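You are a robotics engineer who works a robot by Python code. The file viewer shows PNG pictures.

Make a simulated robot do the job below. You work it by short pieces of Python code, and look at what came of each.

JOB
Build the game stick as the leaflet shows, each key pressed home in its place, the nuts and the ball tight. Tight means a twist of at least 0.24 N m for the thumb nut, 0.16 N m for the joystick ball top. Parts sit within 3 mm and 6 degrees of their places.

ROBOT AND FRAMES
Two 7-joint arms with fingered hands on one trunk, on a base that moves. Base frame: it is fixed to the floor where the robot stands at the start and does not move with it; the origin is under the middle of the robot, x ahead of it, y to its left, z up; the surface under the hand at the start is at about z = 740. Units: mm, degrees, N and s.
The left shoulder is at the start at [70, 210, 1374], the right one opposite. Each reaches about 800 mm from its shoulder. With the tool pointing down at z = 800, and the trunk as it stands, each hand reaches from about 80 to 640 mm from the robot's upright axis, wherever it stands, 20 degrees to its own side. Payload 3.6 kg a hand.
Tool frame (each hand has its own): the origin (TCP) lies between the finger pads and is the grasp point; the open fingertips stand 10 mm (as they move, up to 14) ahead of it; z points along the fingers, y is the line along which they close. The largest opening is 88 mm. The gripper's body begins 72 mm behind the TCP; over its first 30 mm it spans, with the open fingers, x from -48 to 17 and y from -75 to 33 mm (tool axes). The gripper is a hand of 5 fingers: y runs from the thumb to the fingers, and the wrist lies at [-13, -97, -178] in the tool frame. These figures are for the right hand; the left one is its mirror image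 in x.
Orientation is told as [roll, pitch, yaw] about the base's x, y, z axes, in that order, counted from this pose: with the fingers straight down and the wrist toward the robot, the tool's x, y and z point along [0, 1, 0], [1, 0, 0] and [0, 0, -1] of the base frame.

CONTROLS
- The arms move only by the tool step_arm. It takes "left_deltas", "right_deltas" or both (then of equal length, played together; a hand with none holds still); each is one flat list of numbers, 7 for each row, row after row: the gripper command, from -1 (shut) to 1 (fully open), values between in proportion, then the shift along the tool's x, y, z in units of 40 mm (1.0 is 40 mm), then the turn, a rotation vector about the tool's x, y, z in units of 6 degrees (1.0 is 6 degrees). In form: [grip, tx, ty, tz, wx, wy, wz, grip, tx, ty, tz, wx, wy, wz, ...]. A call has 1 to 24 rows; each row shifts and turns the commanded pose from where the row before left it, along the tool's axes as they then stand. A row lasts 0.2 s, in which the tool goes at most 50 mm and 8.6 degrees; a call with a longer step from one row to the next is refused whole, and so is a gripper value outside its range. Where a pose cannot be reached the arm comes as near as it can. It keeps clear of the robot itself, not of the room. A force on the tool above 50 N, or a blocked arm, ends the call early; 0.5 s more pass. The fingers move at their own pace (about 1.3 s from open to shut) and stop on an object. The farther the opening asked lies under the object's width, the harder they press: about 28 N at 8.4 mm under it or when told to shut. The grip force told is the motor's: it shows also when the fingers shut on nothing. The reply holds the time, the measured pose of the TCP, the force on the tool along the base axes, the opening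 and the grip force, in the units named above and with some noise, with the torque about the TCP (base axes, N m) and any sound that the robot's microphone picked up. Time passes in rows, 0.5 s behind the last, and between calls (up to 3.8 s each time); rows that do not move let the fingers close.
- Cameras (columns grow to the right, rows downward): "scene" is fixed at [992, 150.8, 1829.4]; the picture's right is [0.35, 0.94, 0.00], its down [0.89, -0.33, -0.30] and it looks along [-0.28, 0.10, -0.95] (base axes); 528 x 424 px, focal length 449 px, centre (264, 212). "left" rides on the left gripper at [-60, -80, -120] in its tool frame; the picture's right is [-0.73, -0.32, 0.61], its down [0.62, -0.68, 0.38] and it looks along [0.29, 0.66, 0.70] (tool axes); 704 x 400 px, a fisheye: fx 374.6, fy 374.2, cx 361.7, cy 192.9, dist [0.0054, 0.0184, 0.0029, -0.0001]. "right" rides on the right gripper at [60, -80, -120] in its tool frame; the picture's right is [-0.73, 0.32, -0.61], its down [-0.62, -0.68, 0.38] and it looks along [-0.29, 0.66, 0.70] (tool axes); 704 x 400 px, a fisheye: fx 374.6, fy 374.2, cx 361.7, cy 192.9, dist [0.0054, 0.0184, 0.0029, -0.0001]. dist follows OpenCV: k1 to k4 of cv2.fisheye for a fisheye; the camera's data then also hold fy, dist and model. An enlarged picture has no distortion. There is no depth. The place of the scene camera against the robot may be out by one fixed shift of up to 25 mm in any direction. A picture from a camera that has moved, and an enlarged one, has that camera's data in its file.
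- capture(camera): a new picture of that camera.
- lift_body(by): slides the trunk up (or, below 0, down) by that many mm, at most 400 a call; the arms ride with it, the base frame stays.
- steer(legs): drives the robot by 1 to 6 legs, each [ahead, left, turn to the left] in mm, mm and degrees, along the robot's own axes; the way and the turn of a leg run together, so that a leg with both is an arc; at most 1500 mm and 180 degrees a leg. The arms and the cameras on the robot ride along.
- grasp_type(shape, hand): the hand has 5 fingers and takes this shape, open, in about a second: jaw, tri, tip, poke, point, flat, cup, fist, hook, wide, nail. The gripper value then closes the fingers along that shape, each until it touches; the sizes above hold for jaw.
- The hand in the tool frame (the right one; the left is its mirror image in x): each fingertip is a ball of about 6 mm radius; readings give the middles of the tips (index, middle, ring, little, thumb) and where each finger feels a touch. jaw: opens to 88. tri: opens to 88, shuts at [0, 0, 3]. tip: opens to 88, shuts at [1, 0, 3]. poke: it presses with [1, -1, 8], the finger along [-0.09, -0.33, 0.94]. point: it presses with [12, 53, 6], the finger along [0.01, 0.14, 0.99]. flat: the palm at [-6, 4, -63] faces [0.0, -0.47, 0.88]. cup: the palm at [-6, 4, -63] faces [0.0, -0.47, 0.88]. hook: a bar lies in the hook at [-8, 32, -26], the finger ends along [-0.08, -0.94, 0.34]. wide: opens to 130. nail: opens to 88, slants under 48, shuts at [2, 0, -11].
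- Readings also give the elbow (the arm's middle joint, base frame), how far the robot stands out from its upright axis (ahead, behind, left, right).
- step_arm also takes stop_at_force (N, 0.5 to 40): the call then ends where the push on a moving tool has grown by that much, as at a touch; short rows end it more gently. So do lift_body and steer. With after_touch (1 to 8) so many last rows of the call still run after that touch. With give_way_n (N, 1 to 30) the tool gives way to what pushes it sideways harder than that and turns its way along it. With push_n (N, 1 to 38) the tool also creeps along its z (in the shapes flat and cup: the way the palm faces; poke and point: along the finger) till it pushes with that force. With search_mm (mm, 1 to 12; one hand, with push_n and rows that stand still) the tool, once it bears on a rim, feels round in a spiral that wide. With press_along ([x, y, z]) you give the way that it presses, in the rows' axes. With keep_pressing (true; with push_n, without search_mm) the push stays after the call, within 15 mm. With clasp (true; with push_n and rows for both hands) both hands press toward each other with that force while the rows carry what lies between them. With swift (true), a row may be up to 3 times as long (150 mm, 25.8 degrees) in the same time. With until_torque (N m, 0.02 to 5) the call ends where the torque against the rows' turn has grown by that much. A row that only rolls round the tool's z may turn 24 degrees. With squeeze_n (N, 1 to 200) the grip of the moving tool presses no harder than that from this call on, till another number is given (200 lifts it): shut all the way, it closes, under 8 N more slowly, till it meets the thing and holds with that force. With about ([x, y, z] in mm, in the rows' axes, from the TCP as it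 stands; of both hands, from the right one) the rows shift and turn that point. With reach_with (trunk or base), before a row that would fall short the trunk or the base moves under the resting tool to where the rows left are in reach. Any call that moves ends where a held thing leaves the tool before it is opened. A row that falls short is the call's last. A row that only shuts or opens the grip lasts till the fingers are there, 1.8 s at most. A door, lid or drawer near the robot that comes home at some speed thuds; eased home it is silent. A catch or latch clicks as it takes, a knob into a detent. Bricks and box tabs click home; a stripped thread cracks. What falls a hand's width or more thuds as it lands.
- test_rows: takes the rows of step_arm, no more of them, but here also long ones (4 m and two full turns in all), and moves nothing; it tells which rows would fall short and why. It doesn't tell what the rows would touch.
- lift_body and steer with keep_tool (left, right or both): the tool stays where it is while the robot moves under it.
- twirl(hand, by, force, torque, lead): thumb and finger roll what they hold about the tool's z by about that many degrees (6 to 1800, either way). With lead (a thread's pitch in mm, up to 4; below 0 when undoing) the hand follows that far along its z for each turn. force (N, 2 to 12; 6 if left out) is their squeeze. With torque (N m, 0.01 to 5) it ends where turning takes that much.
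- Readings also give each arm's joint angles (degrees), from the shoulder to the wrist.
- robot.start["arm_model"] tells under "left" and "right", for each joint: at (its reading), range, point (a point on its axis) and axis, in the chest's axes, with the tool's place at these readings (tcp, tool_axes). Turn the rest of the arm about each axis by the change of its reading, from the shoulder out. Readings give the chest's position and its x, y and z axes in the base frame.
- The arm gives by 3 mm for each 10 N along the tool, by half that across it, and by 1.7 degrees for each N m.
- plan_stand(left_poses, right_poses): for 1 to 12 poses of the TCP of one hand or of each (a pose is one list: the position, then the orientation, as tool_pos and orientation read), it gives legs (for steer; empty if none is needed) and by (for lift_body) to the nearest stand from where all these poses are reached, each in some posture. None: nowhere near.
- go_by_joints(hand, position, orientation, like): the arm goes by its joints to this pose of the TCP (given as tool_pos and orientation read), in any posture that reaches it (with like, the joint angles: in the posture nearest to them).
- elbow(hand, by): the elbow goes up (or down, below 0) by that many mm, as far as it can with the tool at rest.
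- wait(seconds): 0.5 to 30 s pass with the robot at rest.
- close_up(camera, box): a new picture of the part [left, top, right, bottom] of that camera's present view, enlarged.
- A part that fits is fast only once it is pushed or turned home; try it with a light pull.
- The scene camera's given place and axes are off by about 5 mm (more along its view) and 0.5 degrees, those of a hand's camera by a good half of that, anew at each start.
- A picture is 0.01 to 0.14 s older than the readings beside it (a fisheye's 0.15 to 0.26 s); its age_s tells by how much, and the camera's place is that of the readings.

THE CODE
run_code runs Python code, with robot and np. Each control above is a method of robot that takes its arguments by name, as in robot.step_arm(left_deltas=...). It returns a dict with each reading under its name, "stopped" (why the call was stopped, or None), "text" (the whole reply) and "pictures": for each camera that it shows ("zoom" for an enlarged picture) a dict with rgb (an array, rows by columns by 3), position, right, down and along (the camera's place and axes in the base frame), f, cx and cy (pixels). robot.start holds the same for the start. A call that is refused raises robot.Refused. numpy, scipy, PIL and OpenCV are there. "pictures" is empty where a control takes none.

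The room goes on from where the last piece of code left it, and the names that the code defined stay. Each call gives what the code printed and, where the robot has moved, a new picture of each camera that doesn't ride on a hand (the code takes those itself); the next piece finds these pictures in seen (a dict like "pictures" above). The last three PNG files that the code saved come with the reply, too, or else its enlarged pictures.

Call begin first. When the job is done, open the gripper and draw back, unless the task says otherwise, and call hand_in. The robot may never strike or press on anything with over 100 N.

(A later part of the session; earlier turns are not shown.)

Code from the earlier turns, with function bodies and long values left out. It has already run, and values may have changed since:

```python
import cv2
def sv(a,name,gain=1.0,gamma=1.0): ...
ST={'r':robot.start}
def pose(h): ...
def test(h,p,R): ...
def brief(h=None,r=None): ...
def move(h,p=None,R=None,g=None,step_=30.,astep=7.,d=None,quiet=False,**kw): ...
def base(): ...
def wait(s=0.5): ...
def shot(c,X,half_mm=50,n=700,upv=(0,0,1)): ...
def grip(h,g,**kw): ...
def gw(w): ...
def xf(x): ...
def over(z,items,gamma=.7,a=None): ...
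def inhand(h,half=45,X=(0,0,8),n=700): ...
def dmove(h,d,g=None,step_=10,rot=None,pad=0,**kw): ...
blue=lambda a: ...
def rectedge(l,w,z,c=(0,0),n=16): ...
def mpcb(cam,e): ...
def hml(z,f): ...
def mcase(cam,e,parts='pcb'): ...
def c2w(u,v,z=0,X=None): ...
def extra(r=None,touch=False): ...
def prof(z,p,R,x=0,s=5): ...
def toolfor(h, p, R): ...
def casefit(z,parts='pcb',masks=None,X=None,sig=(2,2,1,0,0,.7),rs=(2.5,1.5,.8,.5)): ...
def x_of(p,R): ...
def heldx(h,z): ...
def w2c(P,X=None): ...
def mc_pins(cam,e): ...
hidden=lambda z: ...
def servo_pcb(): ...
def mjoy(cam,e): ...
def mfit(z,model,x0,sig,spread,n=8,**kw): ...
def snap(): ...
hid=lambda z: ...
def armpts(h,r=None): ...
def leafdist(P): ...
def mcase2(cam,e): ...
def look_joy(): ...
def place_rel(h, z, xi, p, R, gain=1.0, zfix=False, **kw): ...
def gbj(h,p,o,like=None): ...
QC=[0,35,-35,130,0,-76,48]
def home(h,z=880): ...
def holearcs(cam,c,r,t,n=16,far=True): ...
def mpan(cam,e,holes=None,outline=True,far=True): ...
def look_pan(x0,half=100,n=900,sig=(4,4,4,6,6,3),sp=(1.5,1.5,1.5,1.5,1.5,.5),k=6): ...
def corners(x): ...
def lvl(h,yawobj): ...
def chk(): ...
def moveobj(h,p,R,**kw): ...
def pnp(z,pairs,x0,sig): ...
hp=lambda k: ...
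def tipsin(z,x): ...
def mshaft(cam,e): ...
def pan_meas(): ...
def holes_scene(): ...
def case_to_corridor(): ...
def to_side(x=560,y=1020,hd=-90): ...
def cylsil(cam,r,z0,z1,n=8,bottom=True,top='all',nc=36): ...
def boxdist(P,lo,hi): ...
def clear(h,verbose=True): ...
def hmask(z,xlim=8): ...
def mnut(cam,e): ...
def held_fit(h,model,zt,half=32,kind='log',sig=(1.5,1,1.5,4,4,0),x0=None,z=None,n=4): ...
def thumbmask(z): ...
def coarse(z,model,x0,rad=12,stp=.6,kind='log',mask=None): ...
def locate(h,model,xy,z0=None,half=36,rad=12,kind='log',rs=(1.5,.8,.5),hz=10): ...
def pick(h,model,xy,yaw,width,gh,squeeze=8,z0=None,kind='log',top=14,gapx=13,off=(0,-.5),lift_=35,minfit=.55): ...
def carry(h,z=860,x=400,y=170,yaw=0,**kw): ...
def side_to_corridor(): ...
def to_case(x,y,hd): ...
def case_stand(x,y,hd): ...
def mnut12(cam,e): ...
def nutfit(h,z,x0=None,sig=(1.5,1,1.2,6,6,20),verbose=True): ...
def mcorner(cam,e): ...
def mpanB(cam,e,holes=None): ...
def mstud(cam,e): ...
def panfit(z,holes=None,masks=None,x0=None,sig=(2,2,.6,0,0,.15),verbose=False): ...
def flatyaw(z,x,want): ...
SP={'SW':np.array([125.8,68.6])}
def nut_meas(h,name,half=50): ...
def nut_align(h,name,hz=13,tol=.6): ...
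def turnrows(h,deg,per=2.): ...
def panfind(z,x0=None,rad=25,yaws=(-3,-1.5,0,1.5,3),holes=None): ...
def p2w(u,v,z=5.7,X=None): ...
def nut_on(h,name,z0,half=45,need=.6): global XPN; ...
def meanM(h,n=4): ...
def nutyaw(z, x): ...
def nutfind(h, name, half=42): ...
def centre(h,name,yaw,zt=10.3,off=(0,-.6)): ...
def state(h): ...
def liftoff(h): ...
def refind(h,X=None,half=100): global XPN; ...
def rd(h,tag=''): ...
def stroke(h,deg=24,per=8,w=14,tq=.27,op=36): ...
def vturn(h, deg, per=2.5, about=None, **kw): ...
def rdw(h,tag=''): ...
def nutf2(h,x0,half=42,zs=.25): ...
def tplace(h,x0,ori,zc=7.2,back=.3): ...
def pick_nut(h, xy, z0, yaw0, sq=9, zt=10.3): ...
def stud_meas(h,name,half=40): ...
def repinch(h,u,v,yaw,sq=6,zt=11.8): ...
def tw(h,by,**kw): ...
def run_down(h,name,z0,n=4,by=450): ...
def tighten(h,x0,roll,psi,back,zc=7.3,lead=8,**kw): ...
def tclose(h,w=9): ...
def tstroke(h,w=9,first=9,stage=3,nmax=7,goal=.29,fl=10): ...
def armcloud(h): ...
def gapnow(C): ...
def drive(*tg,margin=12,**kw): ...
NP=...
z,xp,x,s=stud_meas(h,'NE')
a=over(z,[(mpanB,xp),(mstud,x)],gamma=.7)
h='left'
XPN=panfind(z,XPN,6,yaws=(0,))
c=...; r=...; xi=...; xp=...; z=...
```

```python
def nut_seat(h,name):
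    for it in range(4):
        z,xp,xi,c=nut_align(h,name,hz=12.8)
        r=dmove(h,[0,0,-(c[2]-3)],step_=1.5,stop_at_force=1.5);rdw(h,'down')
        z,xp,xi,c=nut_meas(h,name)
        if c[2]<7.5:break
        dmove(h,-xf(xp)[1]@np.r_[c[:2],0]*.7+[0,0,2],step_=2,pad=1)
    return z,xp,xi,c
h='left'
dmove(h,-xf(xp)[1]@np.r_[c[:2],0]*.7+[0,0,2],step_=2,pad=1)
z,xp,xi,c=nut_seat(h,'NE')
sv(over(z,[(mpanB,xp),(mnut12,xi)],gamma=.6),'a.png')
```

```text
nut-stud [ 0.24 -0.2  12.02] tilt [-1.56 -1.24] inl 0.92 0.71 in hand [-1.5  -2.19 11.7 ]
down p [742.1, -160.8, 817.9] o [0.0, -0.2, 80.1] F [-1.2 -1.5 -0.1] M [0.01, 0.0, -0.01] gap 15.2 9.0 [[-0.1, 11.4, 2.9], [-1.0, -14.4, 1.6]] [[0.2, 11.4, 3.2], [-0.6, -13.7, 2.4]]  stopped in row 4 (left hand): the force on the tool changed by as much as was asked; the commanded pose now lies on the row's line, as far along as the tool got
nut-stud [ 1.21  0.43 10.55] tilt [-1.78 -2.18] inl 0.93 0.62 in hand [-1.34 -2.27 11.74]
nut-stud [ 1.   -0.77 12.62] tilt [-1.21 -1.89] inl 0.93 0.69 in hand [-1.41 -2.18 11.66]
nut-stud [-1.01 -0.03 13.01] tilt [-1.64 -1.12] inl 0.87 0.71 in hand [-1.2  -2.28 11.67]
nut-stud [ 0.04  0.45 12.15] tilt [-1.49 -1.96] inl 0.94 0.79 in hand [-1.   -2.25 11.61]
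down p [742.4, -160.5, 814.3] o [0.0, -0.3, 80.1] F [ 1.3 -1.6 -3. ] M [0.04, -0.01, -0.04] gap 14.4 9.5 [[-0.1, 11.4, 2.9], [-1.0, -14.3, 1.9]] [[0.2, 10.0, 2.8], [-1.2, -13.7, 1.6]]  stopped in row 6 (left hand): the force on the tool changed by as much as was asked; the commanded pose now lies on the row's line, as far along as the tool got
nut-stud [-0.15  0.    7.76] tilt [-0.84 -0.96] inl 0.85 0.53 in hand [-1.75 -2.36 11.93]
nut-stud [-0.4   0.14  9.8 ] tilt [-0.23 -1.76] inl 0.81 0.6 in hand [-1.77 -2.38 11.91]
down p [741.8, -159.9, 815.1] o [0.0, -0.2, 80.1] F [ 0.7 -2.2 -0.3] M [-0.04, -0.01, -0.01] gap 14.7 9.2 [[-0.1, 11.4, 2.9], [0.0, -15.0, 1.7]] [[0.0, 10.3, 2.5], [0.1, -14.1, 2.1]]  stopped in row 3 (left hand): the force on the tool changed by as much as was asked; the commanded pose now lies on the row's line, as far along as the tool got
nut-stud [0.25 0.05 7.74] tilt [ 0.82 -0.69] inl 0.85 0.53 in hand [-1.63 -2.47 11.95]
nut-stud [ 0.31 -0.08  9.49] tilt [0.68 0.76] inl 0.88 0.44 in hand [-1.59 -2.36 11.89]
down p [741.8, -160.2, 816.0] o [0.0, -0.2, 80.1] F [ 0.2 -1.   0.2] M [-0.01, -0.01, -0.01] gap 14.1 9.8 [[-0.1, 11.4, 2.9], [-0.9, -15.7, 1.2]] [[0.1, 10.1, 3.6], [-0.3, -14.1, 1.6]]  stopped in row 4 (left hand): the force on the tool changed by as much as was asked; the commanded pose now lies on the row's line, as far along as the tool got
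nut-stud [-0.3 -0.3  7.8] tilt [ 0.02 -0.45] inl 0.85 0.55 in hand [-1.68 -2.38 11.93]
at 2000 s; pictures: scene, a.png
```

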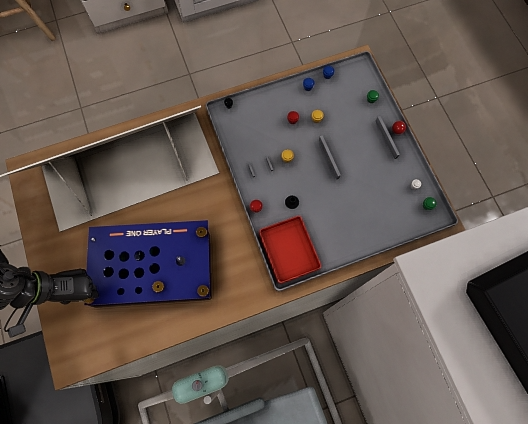

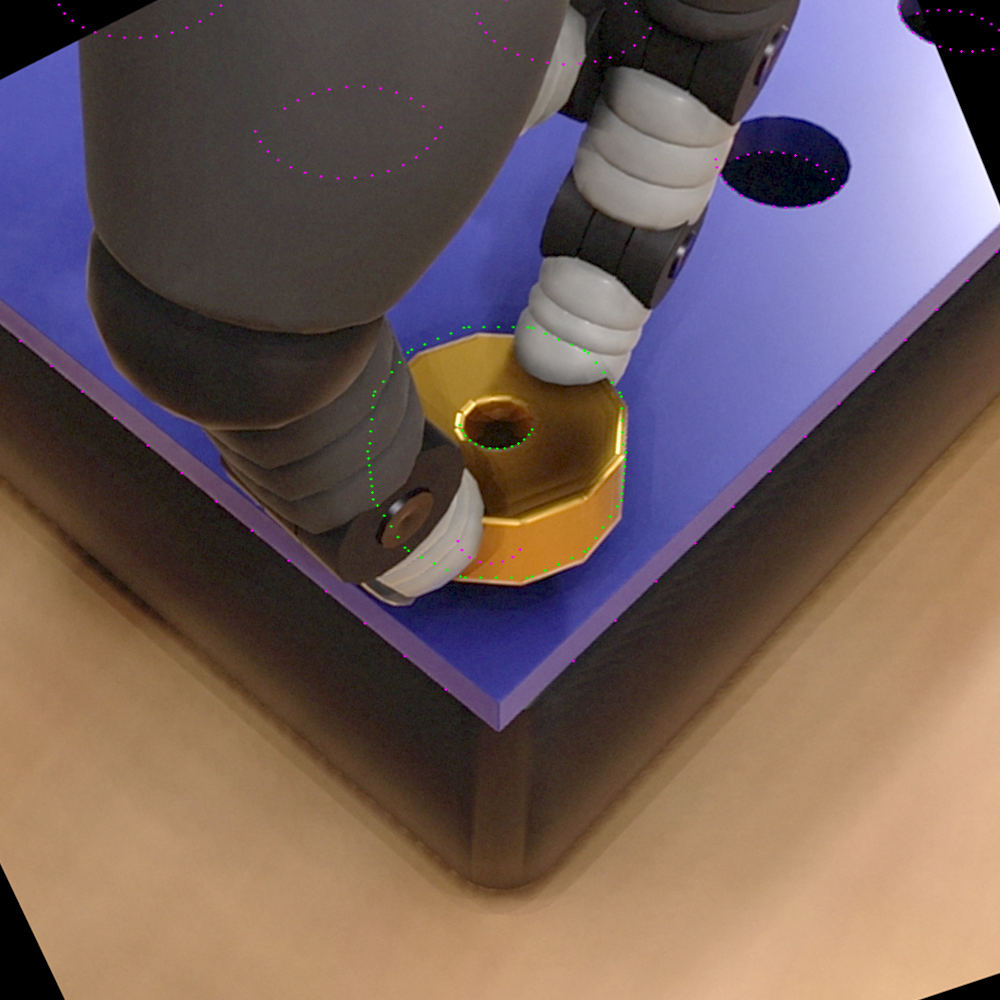

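```python
h='left'
grip(h,gw(33));rdw(h)
z,xp,x,c=nut_on(h,'NE',6,need=.3);sv(over(z,[(mpanB,xp),(mnut12,x)],gamma=.6),'a.png')
```

```text
p [742.4, -160.4, 816.5] o [0.0, -0.2, 80.1] F [ 0.1  0.1 -0.3] M [-0.01, 0.01, 0.0] gap 32.5 0.2 [[0.0, 22.0, 3.7], [-0.4, -23.0, 2.2]] []  
nut on stud [-0.35  0.35  3.38] tilt [ 1.94 -2.42] yaw 7.8 inl 0.52 0.75 panel [714.96 -20.6   73.44] tcp-nut [-2.1  -0.38 17.59]
at 2002 s; pictures: scene, a.png
```

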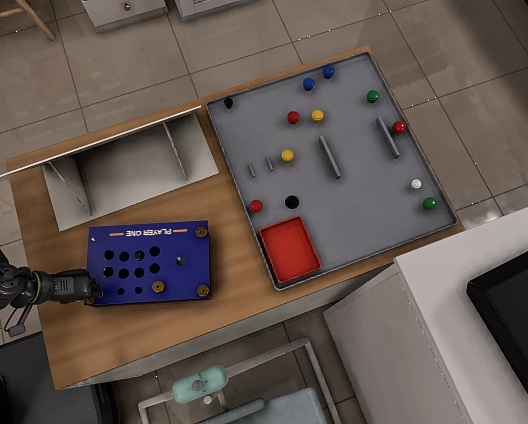

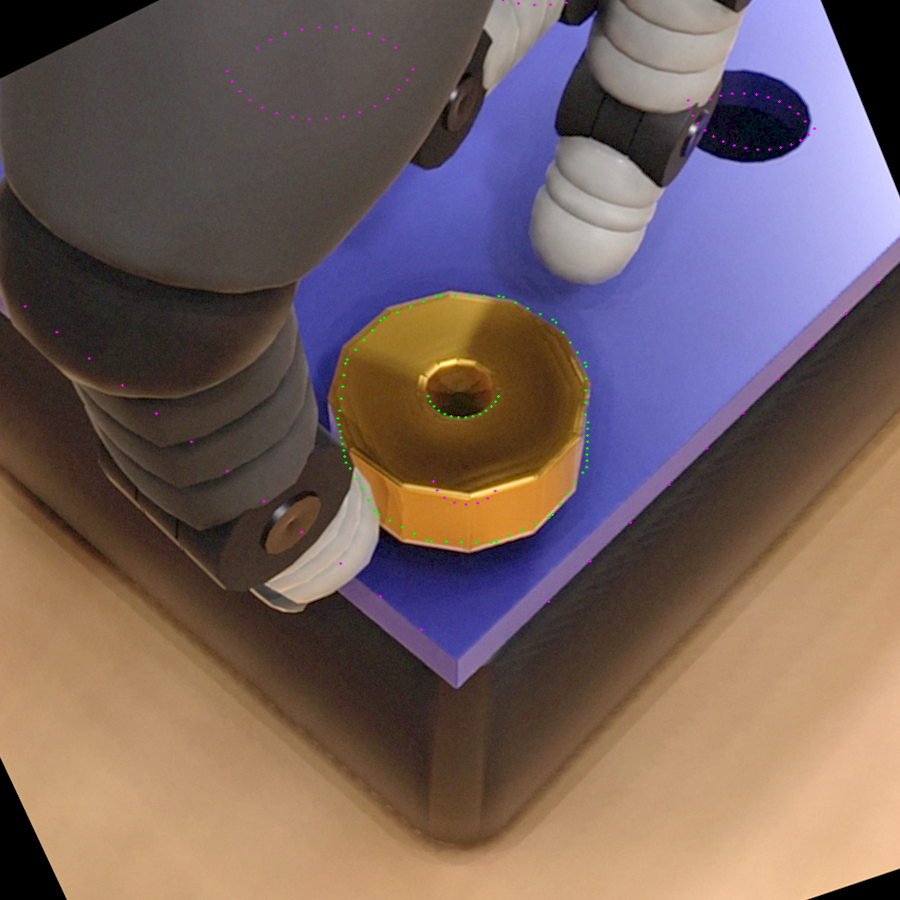

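```python
def run2(h,x0,by=360,zt=11.8,force=6,zs=.8):
    x=x0.copy()
    for it in range(3):
        z,x=nutf2(h,np.r_[x[:2],x0[2],0,0,0],zs=zs)
        d=x[:3]-z['tR']@np.array([0,-1.0,0])+[0,0,zt]-z['tp'];print(' d',d)
        if np.hypot(*d[:2])<1.0 and abs(d[2])<1.3:break
        dmove(h,d*.9,step_=3,stop_at_force=2.5,pad=1)
    r=tw(h,by,lead=1.0,force=force)
    x[2]-=r.get('fingers rolled',by)/360
    z,x=nutf2(h,x,zs=zs);return z,x,r
h='left'
x=np.r_[p2w(-125.6,68.6)[:2],801.3,0,0,0]
z,x,r=run2(h,x,360);a=over(z,[(mnut12,x)],gamma=.6)
z,x,r=run2(h,x,720);sv(np.hstack([a,over(z,[(mnut12,x)],gamma=.6)]),'a.png')
```

```text
nut [ 744.4  -162.92  801.57] yaw 0.5 0.58 inl 0.65
 d [ 2.13 -1.83 -3.49]
nut [ 743.57 -162.21  801.91] yaw 0.2 0.59 inl 0.81
 d [ 0.74  0.37 -1.12]
left pos [743.3, -161.3, 812.4] ori [0.0, -0.2, 80.1] F [-0.6, -0.4, -0.6] M [0.03, -0.02, 0.01] gap 27.6 gf 0.0 q [51, 50, -87, 119, 18, -64, 73] | t 2028.9
  >> fingers rolled: 362.0
  >> strokes: 11
nut [ 743.89 -162.88  801.37] yaw 0.1 0.56 inl 0.73
nut [ 744.08 -163.19  801.75] yaw 0.1 0.57 inl 0.88
 d [ 1.17 -1.44  0.52]
nut [ 743.84 -164.05  801.74] yaw 0.2 0.55 inl 0.8
 d [-0.25  0.18  0.26]
left pos [744.2, -163.3, 811.0] ori [0.0, -0.3, 80.1] F [-0.4, -0.2, 0.5] M [-0.04, -0.01, 0.01] gap 30.5 gf 0.2 q [50, 49, -87, 119, 17, -64, 74] | t 2073.0
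  >> fingers rolled: 718.0
  >> strokes: 20
nut [ 743.87 -165.86  800.01] yaw 23.8 0.56 inl 0.97
at 2074 s; pictures: scene, a.png
```

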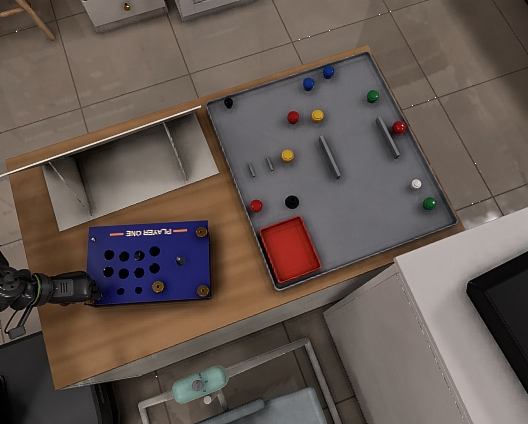

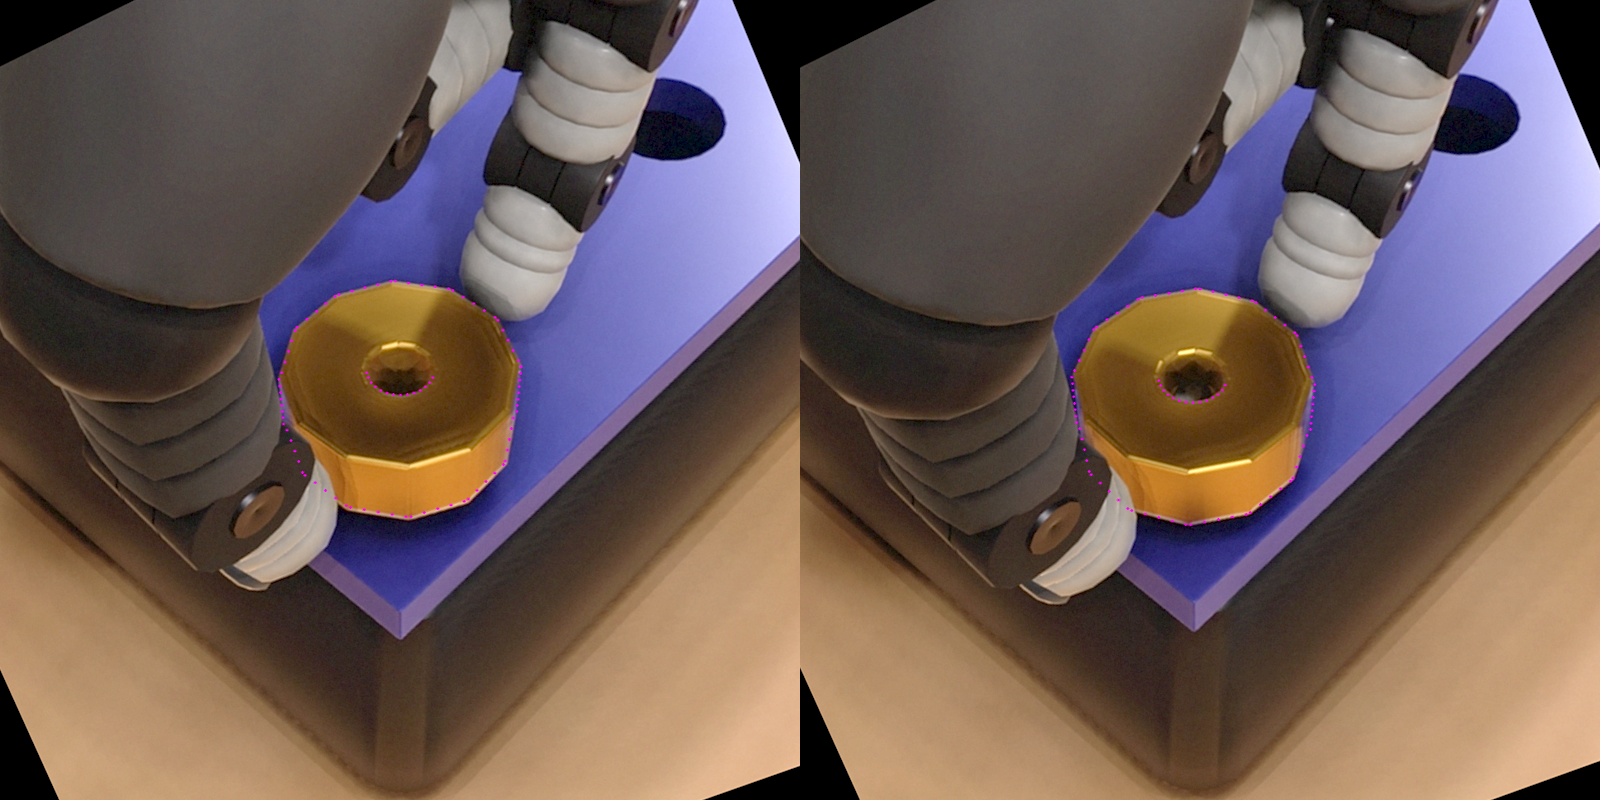

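```python
h='left'
z,x,r=run2(h,x,720,zs=.4);a=over(z,[(mnut12,x)],gamma=.6)
if r.get('fingers rolled',0)>690:
    x[2]=max(x[2],797.2);z,x,r=run2(h,x,360,zs=.4)
sv(np.hstack([a,over(z,[(mnut12,x)],gamma=.6)]),'a.png')
```

```text
nut [ 743.88 -165.88  800.07] yaw 23.5 0.53 inl 0.95
 d [ 0.31 -0.77  0.77]
left pos [745.7, -162.3, 819.4] ori [-0.1, 0.5, 51.2] F [0.5, 0.1, 2.2] M [-0.04, -0.01, 0.01] gap 0.2 gf 6.4 q [57, 54, -90, 115, 38, -43, 38] | t 2136.5
  >> fingers rolled: 671.0
  >> strokes: 22
  >> stopped: the grip shut on nothing
nut [ 742.93 -164.41  798.2 ] yaw 29.4 0.54 inl 0.85
at 2137 s; pictures: scene, a.png
```

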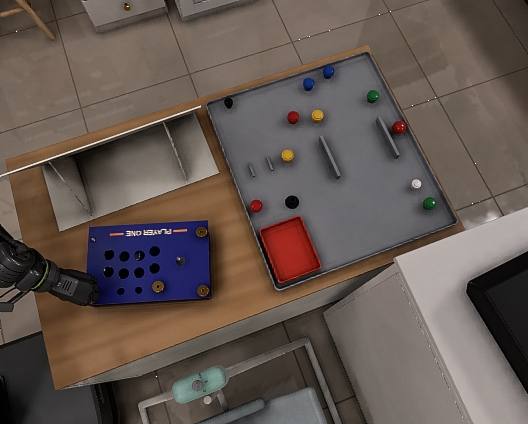

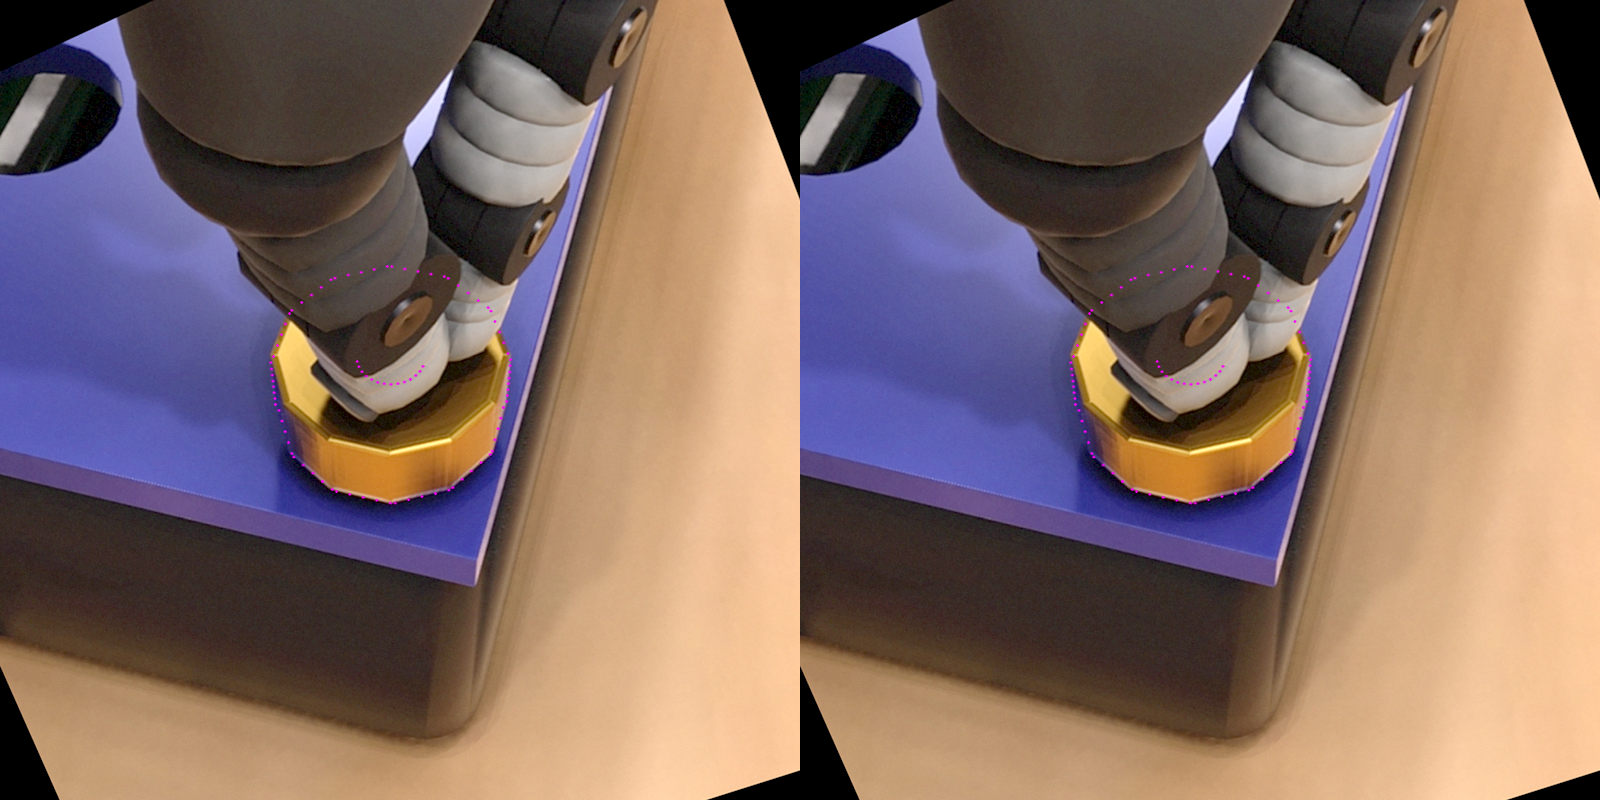

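```python
h='left'
dmove(h,[0,0,30],step_=6);grip(h,gw(36));rdw(h)
XN=x.copy();XN[2]=797.3
move(h,XN[:3]+[0,0,50],[0,0,75],step_=10,quiet=True);z,x=nutf2(h,XN,zs=.5);XN=x.copy();XN[2]=797.3
for ori in ([56,0,70],[56,0,25]):test(h,XN[:3]+[0,0,10],ori)
move(h,XN[:3]+[0,0,70],[0,0,60],step_=10,astep=6,quiet=True);clear(h)
move(h,XN[:3]+[0,0,60],[56,0,60],step_=10,astep=5,stop_at_force=8);clear(h);print(gapnow(armcloud(h)))
```

```text
p [745.3, -162.1, 848.3] o [-0.1, 0.5, 51.2] F [-0.  -0.2 -0.1] M [0.01, -0.04, -0.05] gap 35.6 0.0 [[-0.5, 23.6, 4.4], [0.0, -23.7, 1.3]] []  
nut [ 743.94 -163.17  797.35] yaw 28.1 0.72 inl 0.74
left hand would fall short: row 6, 7, 8 (row 6: joint 3, 6 at its end (1 is at the shoulder); short by 4.0 mm and 6.0 degrees; another posture of the arm reaches the last pose; with reach_with the robot looks for a place from which the rows are in reach)
left fingertips at the last pose, as now bent (base frame): [[747.0, -140.0, 806.0], [769.0, -177.0, 836.0], [766.0, -179.0, 851.0], [764.0, -179.0, 862.0], [733.0, -186.0, 807.0]]
every row is in reach
left fingertips at the last pose, as now bent (base frame): [[763.0, -151.0, 806.0], [752.0, -192.0, 836.0], [749.0, -191.0, 851.0], [747.0, -189.0, 862.0], [720.0, -172.0, 807.0]]
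left elbow [ 428. -373. 1103.] wrist [ 685. -243. 1048.] leaflet [194. 131. 197.] counter [934. 704. 611.]
left pos [745.1, -159.9, 861.2] ori [40.0, 0.3, 59.8] F [0.2, 0.3, -0.7] M [0.01, 0.05, -0.07] gap 35.9 gf 0.0 q [101, 12, -146, 124, 25, -81, 94] | t 2146.7
  >> left hand out of reach, approached as far as the arm can: row 10 (row 10: joint 3, 6 at its end (1 is at the shoulder); short by 2.0 mm and 4.0 degrees)
left elbow [ 618. -238. 1239.] wrist [ 787. -298. 1007.] leaflet [265. 242. 282.] counter [743. 723. 608.]
191.81496828247512
at 2147 s; pictures: scene, 2130_zoom.png
```

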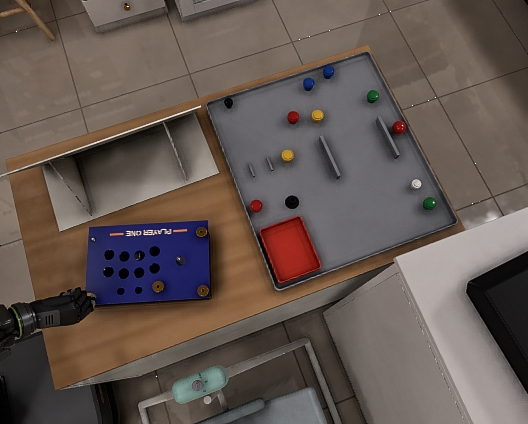

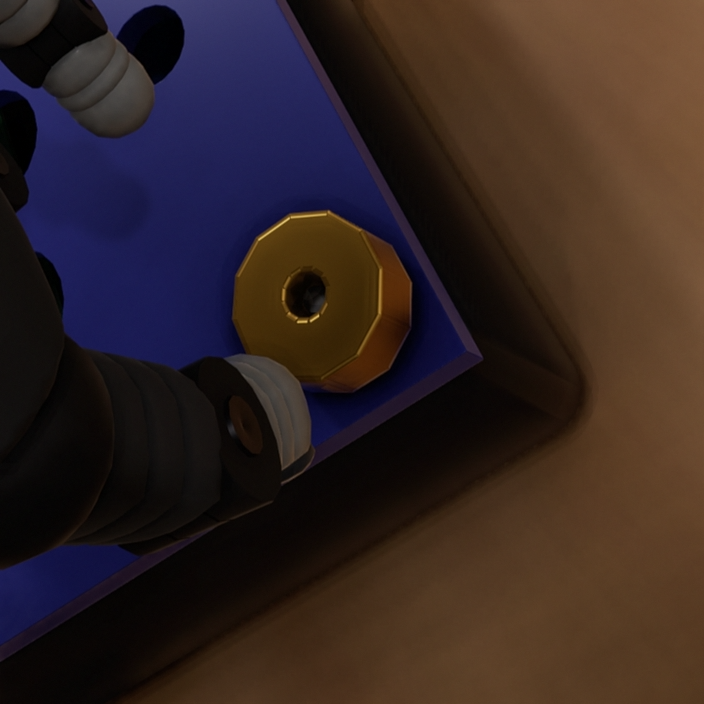

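```python
h='left'
move(h,XN[:3]+[0,0,70],[20,0,45],step_=10,astep=5,quiet=True)
drive((830,-810,78),keep_tool='left');clear(h);brief(h)
for ori in ([56,0,55],[56,0,5]):test(h,XN[:3]+[0,0,10],ori)
move(h,XN[:3]+[0,0,60],[56,0,45],step_=10,astep=5,stop_at_force=8);clear(h)
```

```text
base [ 810.8 -804.4   77.9] t 2153.1
left elbow [ 543. -395. 1243.] wrist [ 709. -267. 1039.] leaflet [300. 209. 223.] counter [914. 718. 610.]
left pos [742.9, -163.3, 866.8] ori [20.1, 0.3, 44.8] F [-0.6, 0.7, 1.2] M [-0.05, -0.02, 0.01] gap 35.9 gf 0.0 q [103, 29, -144, 90, 36, -26, 67] | t 2153.1
every row is in reach
left fingertips at the last pose, as now bent (base frame): [[754.0, -141.0, 805.0], [765.0, -182.0, 836.0], [761.0, -184.0, 851.0], [759.0, -183.0, 862.0], [727.0, -182.0, 806.0]]
every row is in reach
left fingertips at the last pose, as now bent (base frame): [[766.0, -157.0, 805.0], [742.0, -192.0, 836.0], [739.0, -191.0, 851.0], [738.0, -188.0, 862.0], [718.0, -163.0, 806.0]]
left pos [743.5, -163.7, 857.8] ori [55.9, 0.0, 44.9] F [0.1, 0.2, -0.6] M [0.0, 0.01, -0.03] gap 35.9 gf 0.1 q [83, 28, -126, 92, 9, -69, 56] | t 2155.5
left elbow [ 557. -393. 1153.] wrist [ 775. -332.  968.] leaflet [238. 223. 283.] counter [895. 766. 611.]
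at 2156 s; pictures: scene
```

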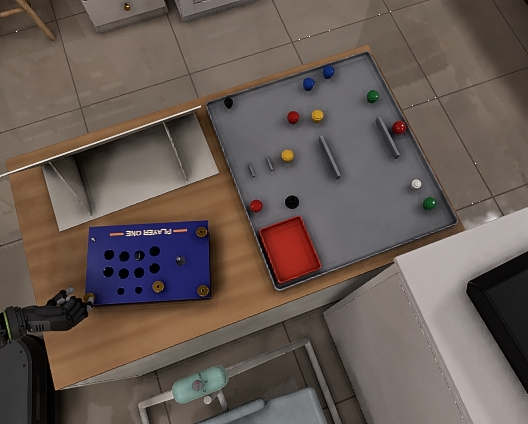

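```python
h='left'
XN[2]=797.1
XN,best,b=tighten(h,XN,56,42,-.6,nmax=12,goal=.325);sv(b,'a.png')
```

```text
nut [ 742.17 -163.14  797.17] yaw 28.1 0.69 inl 0.97
start yaw 51.10000038146973
nut [ 742.98 -163.    797.29] yaw 28.1 0.67 inl 0.77
 d [  1.54   0.36 -13.82] fw -1.0
 d [-1.77 -1.29 -0.35] fw 0.6
 d [0.3  0.11 0.07] fw -0.2
shut p [742.9, -162.9, 806.2] o [56.1, 0.0, 50.5] F [-0.4 -0.4 -0.1] M [0.01, -0.04, -0.06] gap 18.1 27.9 [[0.3, 15.0, 2.9], [0.6, -14.7, 1.9]] [[0.5, 12.4, 3.7], [-0.8, -11.6, 1.5]]  
   e 0.2 gap 18.1 f 0.0
0 p [743.0, -164.5, 806.3] o [55.8, 0.0, 41.9] F [-2.2  1.5 -0.6] M [-0.03, 0.07, 0.07] gap 17.5 27.7 [[-0.5, 16.2, 3.3], [-1.6, -14.7, 2.0]] [[-0.3, 12.4, 2.3], [-1.3, -11.2, 1.4]]  
1 p [742.9, -164.6, 806.3] o [56.0, -0.1, 38.9] F [-5.1  0.8 -0.2] M [-0.02, 0.03, 0.09] gap 17.4 28.2 [[-0.5, 16.2, 3.3], [-1.1, -14.1, 1.4]] [[-0.4, 12.3, 2.5], [-1.2, -11.2, 1.3]]  
2 p [742.8, -164.5, 806.4] o [55.8, 0.1, 36.3] F [-3.7  0.1  1.8] M [-0.04, 0.04, 0.15] gap 17.4 27.9 [[-0.5, 16.2, 3.3], [-1.8, -13.8, 1.9]] [[0.5, 12.6, 3.0], [-0.8, -11.8, 2.5]]  
3 p [742.6, -164.6, 806.5] o [56.0, 0.0, 33.2] F [-2.8  1.7 -0.4] M [-0.08, 0.03, 0.12] gap 17.0 27.3 [[-0.5, 16.2, 3.3], [-1.8, -13.8, 1.9]] [[0.1, 13.2, 3.7], [-1.2, -11.2, 2.2]]  
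4 p [742.6, -164.8, 806.4] o [55.9, 0.1, 30.1] F [-2.9  1.8 -0.1] M [-0.01, 0.06, 0.15] gap 17.0 27.2 [[-0.5, 16.2, 3.3], [-1.8, -13.8, 1.9]] [[0.1, 12.5, 3.1], [-1.7, -12.0, 1.7]]  
5 p [742.5, -164.6, 806.3] o [56.0, 0.1, 27.1] F [-3.3  0.2 -0.2] M [0.02, 0.0, 0.2] gap 17.0 27.3 [[-0.5, 16.2, 3.3], [-1.8, -13.8, 1.9]] [[1.1, 12.6, 2.6], [-0.3, -11.0, 1.8]]  
6 p [742.5, -164.7, 806.3] o [56.1, 0.0, 24.2] F [-4.9  1.4 -0.4] M [0.03, 0.02, 0.18] gap 17.0 28.4 [[-0.5, 16.2, 3.3], [-1.8, -13.8, 1.9]] [[0.6, 14.1, 3.4], [-1.9, -11.3, 1.6]]  
7 p [742.2, -164.5, 807.6] o [56.0, 0.0, 21.1] F [-3.3 -0.1  0.2] M [0.01, 0.0, 0.16] gap 17.0 27.4 [[-0.5, 16.2, 3.3], [-1.8, -13.8, 1.9]] [[-0.9, 13.7, 2.9], [-0.7, -11.2, 1.7]]  
8 p [742.1, -164.5, 807.5] o [56.0, 0.1, 18.2] F [-2.3  0.1 -0.1] M [-0.01, 0.0, 0.17] gap 17.0 27.8 [[-0.5, 16.2, 3.3], [-1.8, -13.8, 1.9]] [[-0.1, 13.0, 2.4], [-0.9, -11.1, 2.1]]  
9 p [742.0, -164.4, 807.8] o [56.0, 0.1, 15.2] F [-3.  -0.7 -0.8] M [0.0, -0.04, 0.21] gap 17.2 28.0 [[-0.5, 16.2, 3.3], [-1.8, -13.8, 1.9]] [[0.7, 12.8, 3.0], [-0.5, -11.0, 2.0]]  
10 p [741.9, -164.6, 807.8] o [56.2, -0.1, 12.2] F [-2.1  1.8  0.6] M [0.02, 0.02, 0.21] gap 17.2 28.4 [[-0.5, 16.2, 3.3], [-1.8, -13.8, 1.9]] [[0.4, 13.0, 2.9], [0.0, -10.5, 1.9]]  
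11 p [741.7, -164.5, 807.7] o [56.2, -0.3, 9.3] F [-1.3  2.5  0.2] M [0.02, -0.05, 0.18] gap 17.8 27.3 [[-0.7, 15.5, 2.8], [-1.2, -13.8, 1.3]] [[-1.5, 14.4, 3.6], [0.0, -10.7, 2.2]]  
best 0.21
left elbow [ 482. -429. 1116.] wrist [ 667. -321.  917.] leaflet [238. 177. 221.] counter [956. 783. 614.]
at 2180 s; pictures: scene, a.png
```

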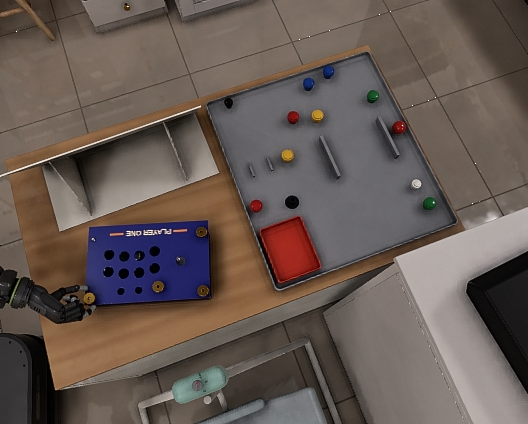

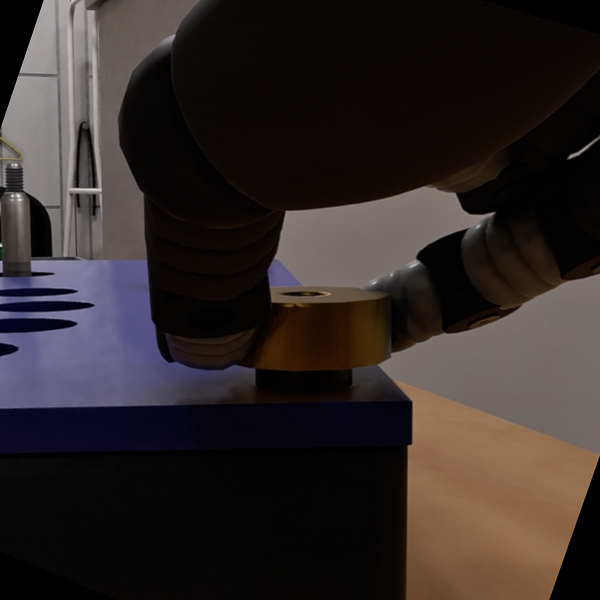

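```python
import io,contextlib
def tighten_all(h,XN,roll,psi,back,zf,n=3,goal=.325):
    for k in range(n):
        XN[2]=zf;buf=io.StringIO()
        try:
            with contextlib.redirect_stdout(buf):XN,best,b=tighten(h,XN,roll,psi,back,nmax=12,goal=goal)
        except Exception:
            print(buf.getvalue());raise
        import re
        for l in buf.getvalue().split('\n'):
            m=re.match(r'(\d+) p .*? o \[.*?, .*?, (.*?)\] F (\[.*?\]) M \[.*?, .*?, (.*?)\] gap (\S+) (\S+) .*\]\] (.*)$',l)
            if m:print('   ',m.group(2),'Mz',m.group(4),'F',m.group(3),m.group(5),m.group(7).strip())
            elif l and not l.startswith((' d','shut')):print(l)
        if best>goal-.01:break
    return XN,best,b
h='left'
XN,best,b=tighten_all(h,XN,56,42,-.6,797.1);sv(b,'a.png')
```

```text
nut [ 743.26 -163.81  797.15] yaw 2.8 0.62 inl 0.96
start yaw 55.799999952316284
nut [ 743.34 -164.35  797.22] yaw 3.2 0.68 inl 0.96
   e -0.2 gap 18.3 f 0.7
    47.2 Mz 0.06 F [-0.5  3.1  0.3] 17.8 
    44.0 Mz 0.11 F [-1.3  1.7  0.2] 17.7 
    41.3 Mz 0.16 F [-2.5  1.7  0.1] 17.6 
    38.2 Mz 0.23 F [-3.2  2.7  0. ] 18.1 
    35.0 Mz 0.22 F [-3.5  2.4  0.4] 17.5 
    32.5 Mz 0.22 F [-1.3  2.8  1.3] 17.5 
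    29.2 Mz 0.23 F [-1.2  2.3 -0.4] 17.9 
    26.6 Mz 0.27 F [-3.9  1.5  0.5] 17.9 
    23.0 Mz 0.28 F [-3.4  1.  -1.5] 18.2 
   mean 0.258 [-3.67  1.05  0.11]
    20.4 Mz 0.27 F [-3.4  1.3  0.7] 18.6 
    17.3 Mz 0.25 F [-4.   1.8 -1.6] 18.6 
    13.9 Mz 0.05 F [-0.7 -1.9  0.1] 19.8 
best 0.27
left elbow [ 493. -423. 1121.] wrist [ 682. -329.  919.] leaflet [235. 185. 235.] counter [946. 786. 615.]
nut [ 743.02 -165.17  797.04] yaw 11.5 0.59 inl 0.96
start yaw 34.5
nut [ 743.25 -164.31  796.98] yaw 11.9 0.67 inl 0.89
   e 0.6 gap 17.3 f -2.4
   e -0.7 gap 18.9 f 0.6
    25.7 Mz 0.1 F [-2.   1.1  0.6] 19.0 
    22.9 Mz 0.17 F [-2.1 -0.3  1.9] 18.9 
    20.0 Mz 0.14 F [-4.   1.4  3.2] 18.8 
    16.9 Mz 0.23 F [-2.2  1.6  2.4] 18.5 
    14.0 Mz 0.28 F [-3.2  3.1  2.8] 18.6 
   mean 0.285 [-3.21  1.94  2.56]
    11.2 Mz 0.27 F [-3.3  0.6  1.7] 18.6 
    8.1 Mz 0.29 F [-3.3  0.4  2.1] 18.6 
   mean 0.295 [-3.86  0.21  1.79]
    5.0 Mz 0.28 F [-1.8  0.4  1. ] 18.7 
   mean 0.3 [-2.45  0.49  1.18]
    2.2 Mz 0.32 F [-2.3  1.   1.1] 18.7 
   mean 0.31 [-1.49  0.33  1.  ]
    -0.7 Mz 0.34 F [-0.7  0.2  1.2] 18.7 
   mean 0.322 [-1.71 -0.07  0.44]
    -4.4 Mz 0.21 F [1.6 7.5 0.1] 19.3 
best 0.3225
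left elbow [ 462. -447. 1100.] wrist [ 634. -297.  916.] leaflet [249. 157. 184.] counter [981. 772. 611.]
at 2244 s; pictures: scene, a.png
```

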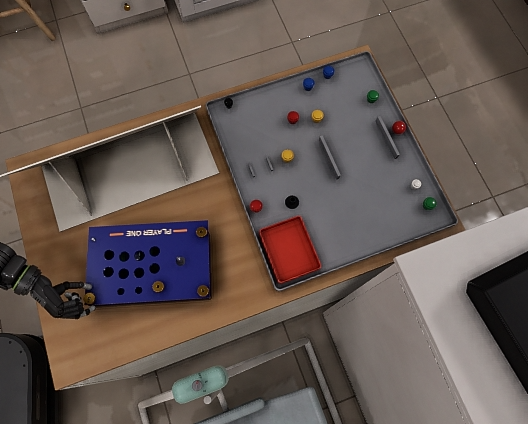

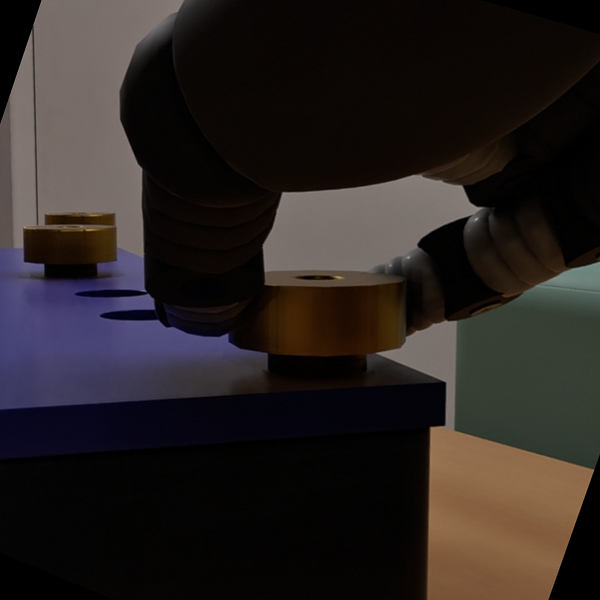

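```python
h='left'
dmove(h,[0,0,45],step_=6,stop_at_force=4)
move(h,XN[:3]+[0,-20,90],[0,0,70],step_=12,astep=5,quiet=True);clear(h)
carry(h,z=890,quiet=True);brief(h)
if abs(ST['r']['left_joint angles'][2])>120:gbj(h,pose(h)[0],[0,0,base()[2]],QC)
case_stand(655,-640,115);clear('left');clear('right')
h='right'
move(h,[740,-60,870],[0,0,105],quiet=True);clear(h)
a=pick_nut(h,NP[:2],796,105,sq=6,zt=10.8);sv(a,'a.png')
```

```text
left elbow [ 485. -413. 1212.] wrist [ 696. -272. 1067.] leaflet [284. 199. 216.] counter [951. 727. 631.]
left pos [727.6, -377.3, 891.6] ori [0.2, 0.0, 77.8] F [0.2, 0.3, 0.9] M [-0.01, 0.03, -0.02] gap 36.7 gf 0.0 q [91, 54, -122, 138, 26, -72, 101] | t 2252.7
left pos [727.5, -377.3, 892.9] ori [0.0, -0.1, 78.0] F [-0.2, -0.5, 0.5] M [-0.04, 0.0, -0.01] gap 36.7 gf 0.1 q [53, 59, -82, 138, 23, -81, 81] | t 2254.3
base [ 658.2 -640.3  114.9]
left elbow [ 145. -634. 1098.] wrist [ 363. -440. 1070.] leaflet [487. 266. 153.] counter [1194. 1025.  965.]
right elbow [ 980. -233. 1139.] wrist [ 701. -285. 1065.] leaflet [454. 226. 183.] counter [657. 657. 679.]
right elbow [1024. -263. 1162.] wrist [ 778. -152. 1049.] leaflet [463. 288. 270.] counter [689. 589. 514.]
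nut [770.06 -12.36 797.44] yaw 23.1 0.7 inl 0.91
nut [769.37 -11.06 797.72] yaw 22.9 0.67 inl 1.0
nut [769.9  -12.78 798.06] yaw 23.2 0.49 inl 0.87
 d [-1.09  0.75  1.03]
nut [769.63 -12.41 798.24] yaw 23.0 0.53 inl 0.86
 d [ 0.06 -0.56 -0.41]
shut p [769.8, -12.1, 809.5] o [0.1, 0.0, 98.2] F [-0.2 -0.1  0.2] M [0.02, 0.03, -0.02] gap 21.2 5.8 [[-0.1, 15.8, 4.3], [-0.1, -17.3, 1.6]] [[-0.4, 10.8, 3.0], [0.2, -13.5, 2.8]]  
up p [769.5, -9.9, 846.1] o [0.1, 0.0, 98.2] F [0.2 0.2 0.1] M [0.0, -0.01, 0.03] gap 21.1 6.0 [[-0.1, 15.8, 4.3], [-0.1, -17.3, 1.6]] [[0.2, 10.7, 3.7], [0.0, -13.5, 2.8]]  
nut [769.08 -11.48 834.96   0.63   0.97  52.06] inl 53 0.96 in hand [-0.03 -1.47 11.02] sd [0.42 0.66 0.79 1.67 2.15 2.98]
at 2276 s; pictures: scene, a.png
```

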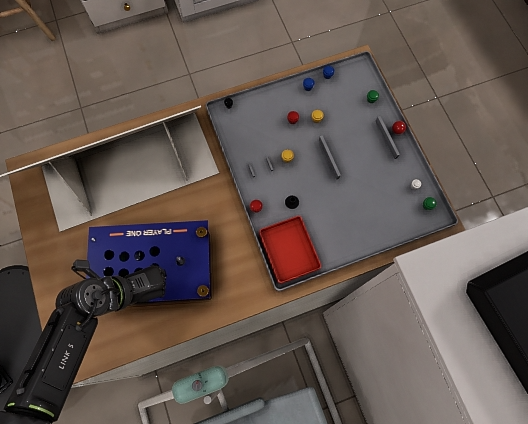

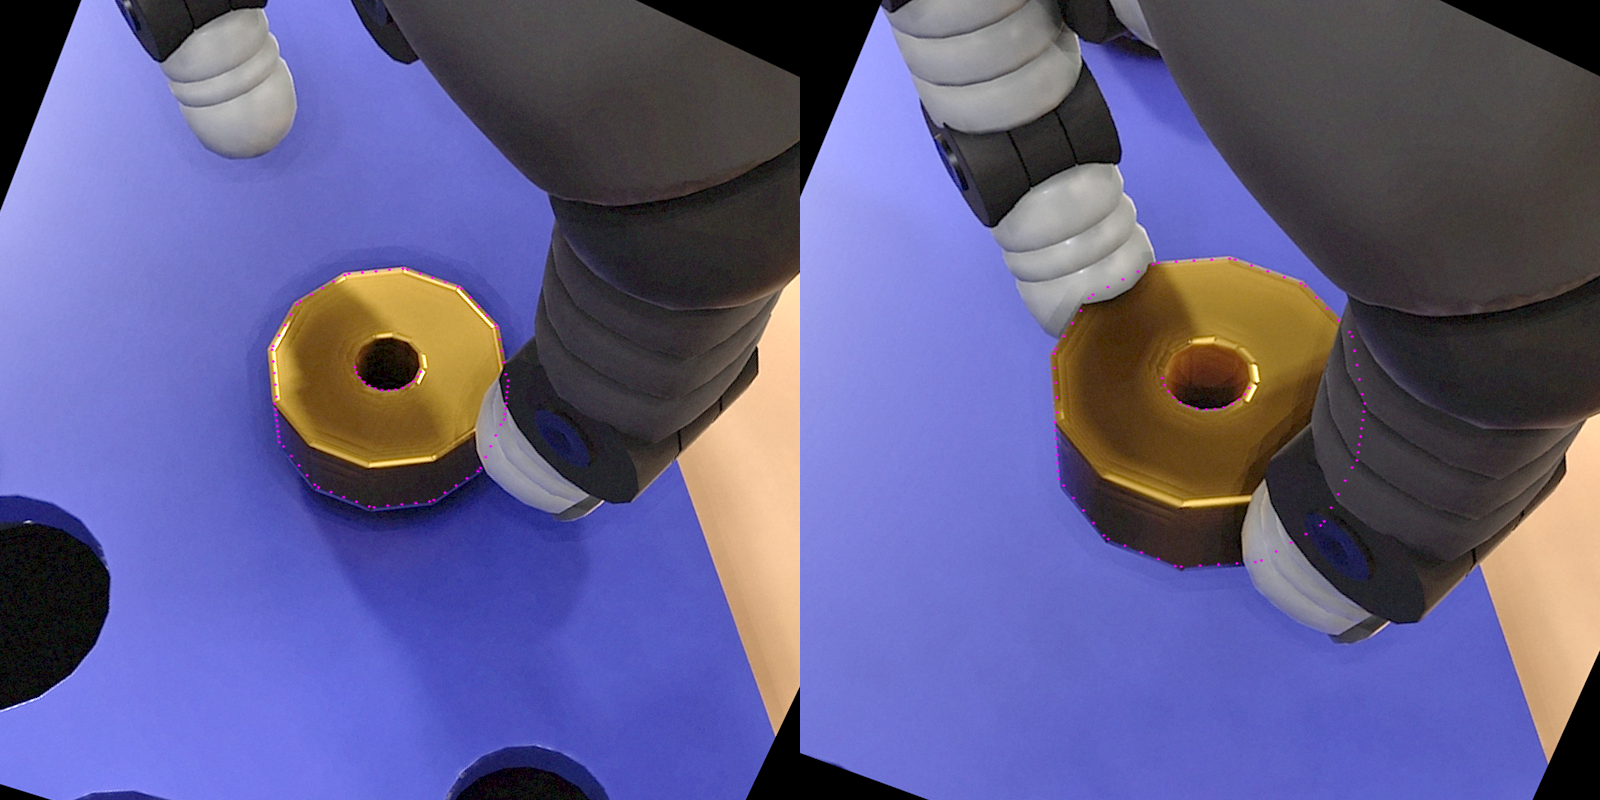

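```python
h='right'
c=p2w(-135,-45)
move(h,[c[0],c[1],846],[0,0,118],step_=15);clear(h)
wait();z=shot(h,p2w(-100,-40),80,1000);XPN=panfind(z,XPN,6,yaws=(-.7,0,.7));b=over(z,[(mpanB,XPN)],gamma=.7)
z,xp,x,s=stud_meas(h,'SE');a=over(z,[(mpanB,xp),(mstud,x)],gamma=.7)
wait();z=inhand(h,32,X=(0,0,5),n=600);xi=nutfit(h,z)
sv(np.hstack([cv2.resize(b,(800,800)),cv2.resize(a,(800,800))]),'a.png')
```

```text
right pos [628.2, -140.9, 847.1] ori [-0.3, -0.1, 117.9] F [0.3, 0.2, -0.2] M [-0.03, -0.03, 0.0] gap 21.1 gf 5.8 q [70, 56, -102, 121, 25, -62, 83] | t 2279.3
right elbow [ 959. -223. 1128.] wrist [ 685. -221. 1025.] leaflet [445. 192. 177.] counter [645. 644. 632.]
panel [712.73 -22.15 790.36   0.     0.    73.4 ] 95 0.71
stud SE [-126.21   67.4     5.7 ] [9.73 2.  ] inl 0.98 0.74 panel [712.71 -22.03 790.23   0.     0.    73.41]
nut [ 629.1  -141.26  835.34   -0.84   -0.15   73.68] inl 51 0.91 in hand [ 0.18 -1.8  11.09] sd [0.4  0.69 0.78 1.5  2.23 3.08]
at 2281 s; pictures: scene, a.png
```

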